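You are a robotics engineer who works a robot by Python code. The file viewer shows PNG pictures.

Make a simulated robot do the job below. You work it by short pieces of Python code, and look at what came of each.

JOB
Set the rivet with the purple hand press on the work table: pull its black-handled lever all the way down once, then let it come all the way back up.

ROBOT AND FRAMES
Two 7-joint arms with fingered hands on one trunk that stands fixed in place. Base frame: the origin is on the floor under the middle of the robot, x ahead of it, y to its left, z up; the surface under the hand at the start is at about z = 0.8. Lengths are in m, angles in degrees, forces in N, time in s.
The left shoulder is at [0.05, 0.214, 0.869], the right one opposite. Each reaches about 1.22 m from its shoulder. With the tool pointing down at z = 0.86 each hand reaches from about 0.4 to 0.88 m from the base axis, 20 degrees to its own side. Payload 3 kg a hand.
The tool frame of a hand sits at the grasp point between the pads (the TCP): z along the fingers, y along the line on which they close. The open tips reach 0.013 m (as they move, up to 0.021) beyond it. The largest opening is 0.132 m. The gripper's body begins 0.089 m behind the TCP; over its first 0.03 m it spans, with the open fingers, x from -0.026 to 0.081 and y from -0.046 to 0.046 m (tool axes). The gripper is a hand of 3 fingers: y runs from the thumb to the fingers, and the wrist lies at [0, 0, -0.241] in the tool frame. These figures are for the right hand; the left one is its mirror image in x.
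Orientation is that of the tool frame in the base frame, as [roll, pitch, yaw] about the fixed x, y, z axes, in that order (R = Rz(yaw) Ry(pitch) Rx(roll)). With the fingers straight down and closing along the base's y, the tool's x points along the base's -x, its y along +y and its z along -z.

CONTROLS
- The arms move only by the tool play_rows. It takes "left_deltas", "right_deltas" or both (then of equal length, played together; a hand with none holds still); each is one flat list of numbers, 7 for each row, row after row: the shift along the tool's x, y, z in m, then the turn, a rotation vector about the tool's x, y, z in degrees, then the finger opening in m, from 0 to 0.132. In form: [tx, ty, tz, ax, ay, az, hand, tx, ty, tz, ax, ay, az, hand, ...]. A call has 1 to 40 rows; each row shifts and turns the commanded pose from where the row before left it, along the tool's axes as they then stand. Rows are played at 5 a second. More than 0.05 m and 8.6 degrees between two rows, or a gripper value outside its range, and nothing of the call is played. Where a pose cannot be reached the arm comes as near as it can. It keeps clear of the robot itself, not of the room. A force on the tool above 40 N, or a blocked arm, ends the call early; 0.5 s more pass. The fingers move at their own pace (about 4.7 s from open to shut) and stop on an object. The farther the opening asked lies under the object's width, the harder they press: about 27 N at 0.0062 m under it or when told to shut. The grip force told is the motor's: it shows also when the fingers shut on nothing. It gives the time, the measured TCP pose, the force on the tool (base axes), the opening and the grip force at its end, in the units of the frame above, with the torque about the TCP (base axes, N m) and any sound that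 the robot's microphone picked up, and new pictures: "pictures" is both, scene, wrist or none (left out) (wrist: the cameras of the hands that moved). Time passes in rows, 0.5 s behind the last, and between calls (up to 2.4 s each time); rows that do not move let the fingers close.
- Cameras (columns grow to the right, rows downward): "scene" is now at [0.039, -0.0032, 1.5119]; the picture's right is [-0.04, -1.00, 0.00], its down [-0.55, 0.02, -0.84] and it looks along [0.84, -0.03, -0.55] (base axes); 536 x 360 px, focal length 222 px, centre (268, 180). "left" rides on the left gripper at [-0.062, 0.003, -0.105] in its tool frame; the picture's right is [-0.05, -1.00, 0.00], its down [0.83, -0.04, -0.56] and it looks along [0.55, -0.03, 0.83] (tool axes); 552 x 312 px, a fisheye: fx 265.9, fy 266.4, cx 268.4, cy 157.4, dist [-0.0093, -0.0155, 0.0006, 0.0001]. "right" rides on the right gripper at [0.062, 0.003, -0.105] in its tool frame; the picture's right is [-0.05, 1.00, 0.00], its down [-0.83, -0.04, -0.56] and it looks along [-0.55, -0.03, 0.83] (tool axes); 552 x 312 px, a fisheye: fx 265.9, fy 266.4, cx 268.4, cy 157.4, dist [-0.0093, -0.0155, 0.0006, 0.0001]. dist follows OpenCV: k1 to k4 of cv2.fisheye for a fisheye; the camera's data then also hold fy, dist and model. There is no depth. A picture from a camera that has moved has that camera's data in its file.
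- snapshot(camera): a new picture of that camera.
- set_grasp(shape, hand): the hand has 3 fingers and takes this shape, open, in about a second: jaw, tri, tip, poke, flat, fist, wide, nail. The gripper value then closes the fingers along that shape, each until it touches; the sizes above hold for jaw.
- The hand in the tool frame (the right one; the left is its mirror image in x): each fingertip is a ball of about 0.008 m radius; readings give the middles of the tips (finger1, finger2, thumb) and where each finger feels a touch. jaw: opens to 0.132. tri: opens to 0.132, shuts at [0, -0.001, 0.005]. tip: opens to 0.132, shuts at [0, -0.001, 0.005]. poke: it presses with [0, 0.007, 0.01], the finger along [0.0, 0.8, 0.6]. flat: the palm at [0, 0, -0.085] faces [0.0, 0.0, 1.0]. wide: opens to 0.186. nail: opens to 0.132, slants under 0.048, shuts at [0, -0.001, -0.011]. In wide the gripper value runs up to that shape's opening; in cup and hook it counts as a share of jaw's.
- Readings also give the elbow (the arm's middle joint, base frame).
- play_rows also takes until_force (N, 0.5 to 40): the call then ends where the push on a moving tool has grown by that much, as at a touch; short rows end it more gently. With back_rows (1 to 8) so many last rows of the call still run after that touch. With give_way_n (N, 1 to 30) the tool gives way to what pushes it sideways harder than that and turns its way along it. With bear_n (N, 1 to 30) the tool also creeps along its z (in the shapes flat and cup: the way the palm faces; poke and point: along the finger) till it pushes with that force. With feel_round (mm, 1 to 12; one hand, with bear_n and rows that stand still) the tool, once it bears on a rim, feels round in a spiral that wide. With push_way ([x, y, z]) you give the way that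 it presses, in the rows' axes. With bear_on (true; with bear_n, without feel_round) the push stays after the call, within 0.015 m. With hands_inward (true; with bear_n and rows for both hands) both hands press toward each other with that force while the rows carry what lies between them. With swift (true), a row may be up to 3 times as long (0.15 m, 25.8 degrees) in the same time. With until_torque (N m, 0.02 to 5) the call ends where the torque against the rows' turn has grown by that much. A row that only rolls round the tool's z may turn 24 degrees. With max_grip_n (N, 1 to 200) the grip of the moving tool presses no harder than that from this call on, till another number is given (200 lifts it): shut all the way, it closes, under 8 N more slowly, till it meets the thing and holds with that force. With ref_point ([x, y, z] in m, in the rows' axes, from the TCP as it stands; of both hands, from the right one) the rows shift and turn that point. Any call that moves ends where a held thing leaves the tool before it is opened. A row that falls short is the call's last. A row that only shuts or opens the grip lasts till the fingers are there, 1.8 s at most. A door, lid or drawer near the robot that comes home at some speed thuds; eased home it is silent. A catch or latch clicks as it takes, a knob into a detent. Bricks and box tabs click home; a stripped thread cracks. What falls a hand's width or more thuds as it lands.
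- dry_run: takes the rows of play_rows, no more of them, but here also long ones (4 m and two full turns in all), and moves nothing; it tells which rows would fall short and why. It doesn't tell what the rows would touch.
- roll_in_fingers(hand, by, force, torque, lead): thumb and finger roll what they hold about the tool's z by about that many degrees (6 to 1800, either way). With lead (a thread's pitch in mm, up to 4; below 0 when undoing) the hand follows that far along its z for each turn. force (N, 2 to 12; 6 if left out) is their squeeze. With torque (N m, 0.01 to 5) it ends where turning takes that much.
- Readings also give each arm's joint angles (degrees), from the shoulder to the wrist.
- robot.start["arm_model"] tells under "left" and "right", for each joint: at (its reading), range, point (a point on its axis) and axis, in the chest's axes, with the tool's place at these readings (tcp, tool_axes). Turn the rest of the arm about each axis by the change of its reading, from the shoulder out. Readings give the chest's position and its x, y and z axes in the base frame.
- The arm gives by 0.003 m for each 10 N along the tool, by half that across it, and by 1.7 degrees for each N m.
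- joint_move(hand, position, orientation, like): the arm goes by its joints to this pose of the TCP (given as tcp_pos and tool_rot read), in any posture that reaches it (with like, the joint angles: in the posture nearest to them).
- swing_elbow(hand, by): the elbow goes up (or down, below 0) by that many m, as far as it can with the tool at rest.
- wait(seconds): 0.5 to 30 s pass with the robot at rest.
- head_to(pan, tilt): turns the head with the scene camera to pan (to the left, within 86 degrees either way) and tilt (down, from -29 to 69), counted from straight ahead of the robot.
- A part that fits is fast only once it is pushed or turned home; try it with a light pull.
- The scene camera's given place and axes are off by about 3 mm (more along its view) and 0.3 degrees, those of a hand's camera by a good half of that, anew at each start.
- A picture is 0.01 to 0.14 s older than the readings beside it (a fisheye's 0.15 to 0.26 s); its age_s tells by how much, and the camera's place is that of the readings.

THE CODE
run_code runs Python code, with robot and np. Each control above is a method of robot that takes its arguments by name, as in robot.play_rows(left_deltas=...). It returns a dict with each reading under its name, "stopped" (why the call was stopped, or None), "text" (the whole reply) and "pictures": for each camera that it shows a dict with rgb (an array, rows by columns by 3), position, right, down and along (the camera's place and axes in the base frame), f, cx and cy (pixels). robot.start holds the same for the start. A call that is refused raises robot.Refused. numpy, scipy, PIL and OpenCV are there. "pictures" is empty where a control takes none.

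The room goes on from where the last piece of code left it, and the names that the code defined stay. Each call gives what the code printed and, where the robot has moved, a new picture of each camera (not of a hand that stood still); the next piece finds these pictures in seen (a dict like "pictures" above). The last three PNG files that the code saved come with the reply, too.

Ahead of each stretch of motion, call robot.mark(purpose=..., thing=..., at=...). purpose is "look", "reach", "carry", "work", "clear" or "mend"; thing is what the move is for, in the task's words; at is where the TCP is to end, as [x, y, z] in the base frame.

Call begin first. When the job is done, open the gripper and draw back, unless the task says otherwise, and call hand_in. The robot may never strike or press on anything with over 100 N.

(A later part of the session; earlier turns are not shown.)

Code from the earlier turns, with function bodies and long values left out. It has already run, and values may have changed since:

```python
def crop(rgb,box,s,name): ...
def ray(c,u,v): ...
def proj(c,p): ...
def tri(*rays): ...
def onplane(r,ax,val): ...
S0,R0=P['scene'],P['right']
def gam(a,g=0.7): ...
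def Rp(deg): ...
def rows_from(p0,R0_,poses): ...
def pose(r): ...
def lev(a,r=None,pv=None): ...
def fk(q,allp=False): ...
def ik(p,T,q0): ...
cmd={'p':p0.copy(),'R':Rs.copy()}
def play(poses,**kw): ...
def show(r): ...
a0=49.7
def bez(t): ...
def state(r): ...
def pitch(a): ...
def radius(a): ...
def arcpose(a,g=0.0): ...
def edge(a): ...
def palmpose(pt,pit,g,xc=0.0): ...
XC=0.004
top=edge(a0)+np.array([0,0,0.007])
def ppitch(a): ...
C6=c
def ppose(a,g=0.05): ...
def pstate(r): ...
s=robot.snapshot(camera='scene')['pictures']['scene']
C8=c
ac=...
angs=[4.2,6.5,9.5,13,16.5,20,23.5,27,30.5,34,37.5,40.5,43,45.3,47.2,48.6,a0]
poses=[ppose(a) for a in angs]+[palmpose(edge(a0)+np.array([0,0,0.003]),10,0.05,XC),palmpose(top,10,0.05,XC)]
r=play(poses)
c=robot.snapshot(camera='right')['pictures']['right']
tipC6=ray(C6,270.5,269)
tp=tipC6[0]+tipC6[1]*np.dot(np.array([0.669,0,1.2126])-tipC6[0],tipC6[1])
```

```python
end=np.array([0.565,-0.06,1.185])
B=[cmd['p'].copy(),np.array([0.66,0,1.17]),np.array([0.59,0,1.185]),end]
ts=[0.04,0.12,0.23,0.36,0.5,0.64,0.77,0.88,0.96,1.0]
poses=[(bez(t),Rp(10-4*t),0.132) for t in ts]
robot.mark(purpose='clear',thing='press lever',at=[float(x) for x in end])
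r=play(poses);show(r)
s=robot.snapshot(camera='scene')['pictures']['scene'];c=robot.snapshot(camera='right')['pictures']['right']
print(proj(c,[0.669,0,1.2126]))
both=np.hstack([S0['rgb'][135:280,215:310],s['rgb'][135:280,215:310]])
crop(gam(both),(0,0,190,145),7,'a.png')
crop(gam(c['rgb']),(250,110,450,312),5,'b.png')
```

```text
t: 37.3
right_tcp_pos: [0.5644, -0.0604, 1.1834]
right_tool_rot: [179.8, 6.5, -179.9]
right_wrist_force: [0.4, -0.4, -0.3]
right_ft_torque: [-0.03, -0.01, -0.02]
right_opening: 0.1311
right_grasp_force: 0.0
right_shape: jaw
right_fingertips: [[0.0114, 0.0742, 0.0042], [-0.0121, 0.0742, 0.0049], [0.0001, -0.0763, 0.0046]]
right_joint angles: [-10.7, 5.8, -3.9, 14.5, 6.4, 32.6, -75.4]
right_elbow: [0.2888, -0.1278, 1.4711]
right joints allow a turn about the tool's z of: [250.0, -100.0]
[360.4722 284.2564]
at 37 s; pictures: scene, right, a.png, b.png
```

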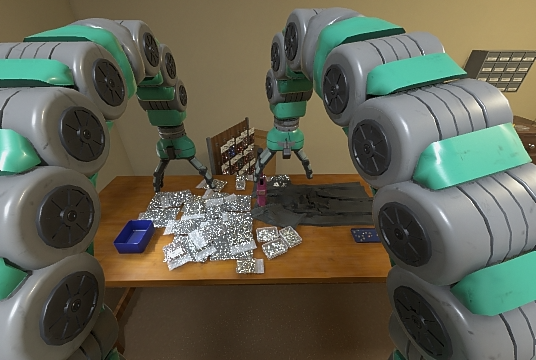

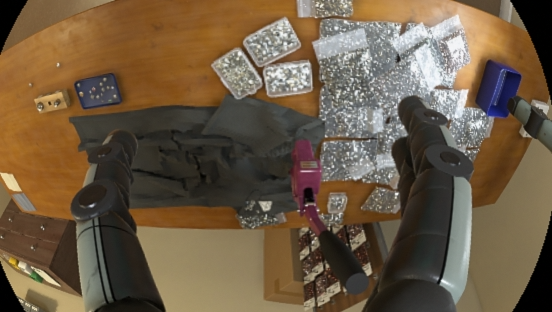

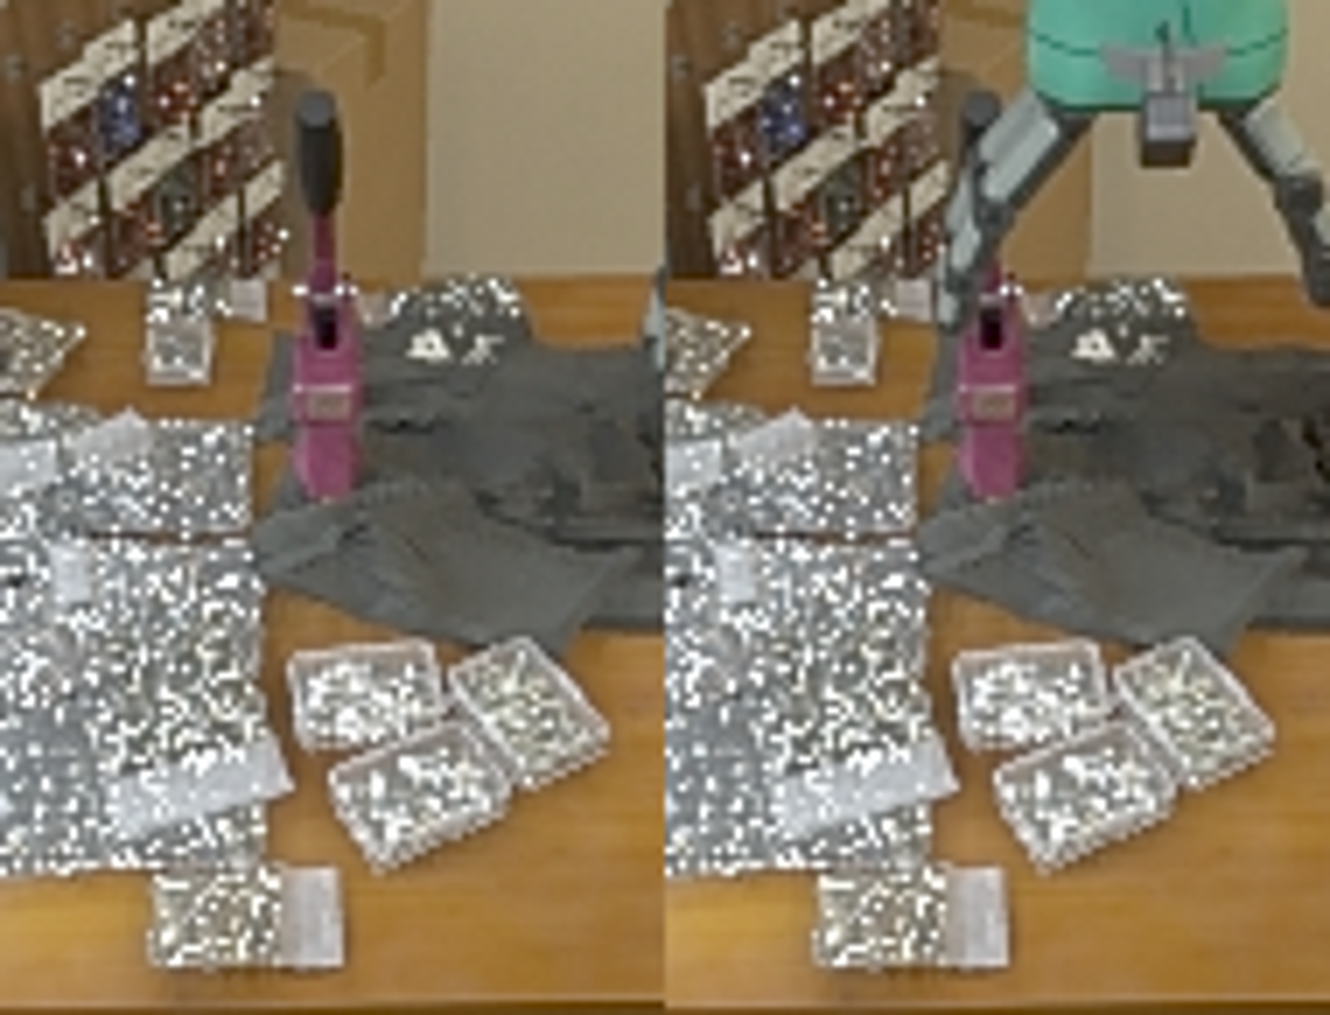

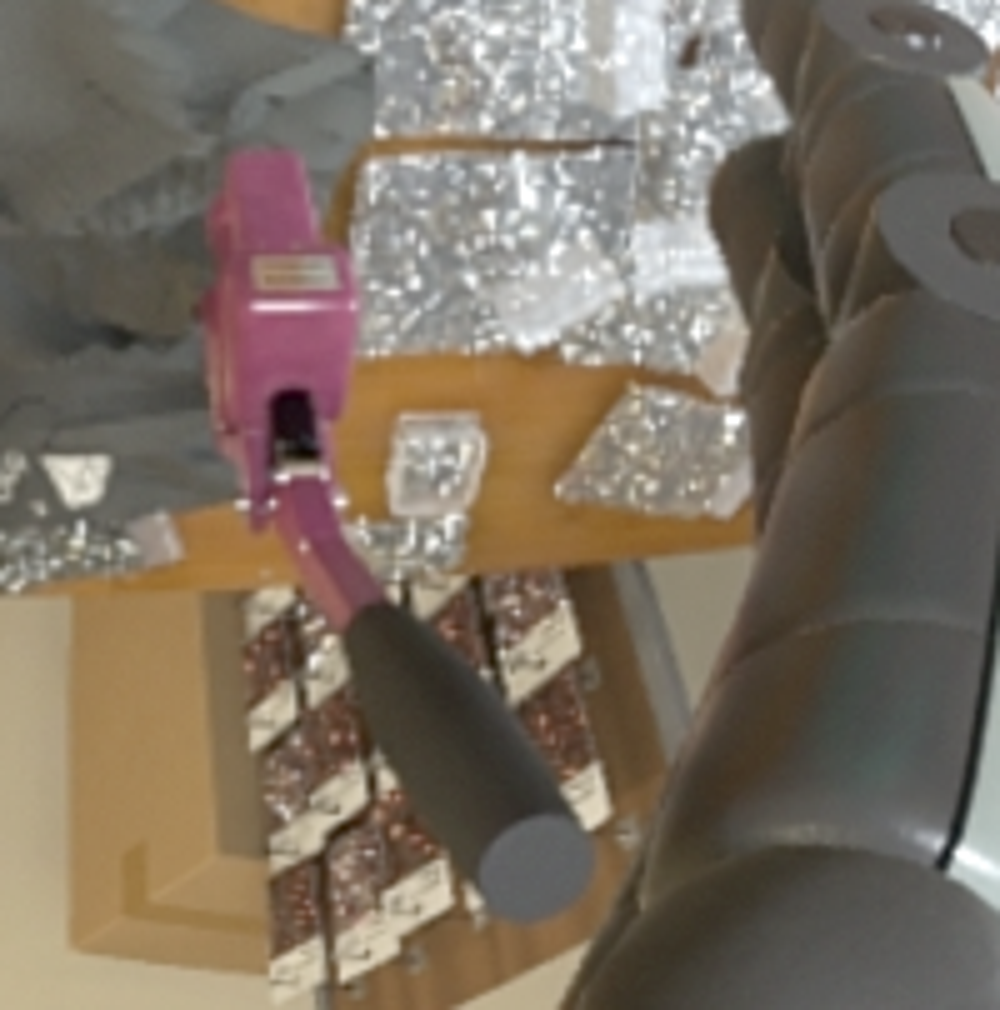

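Request:
hand_in()

```text
Handed in.
```

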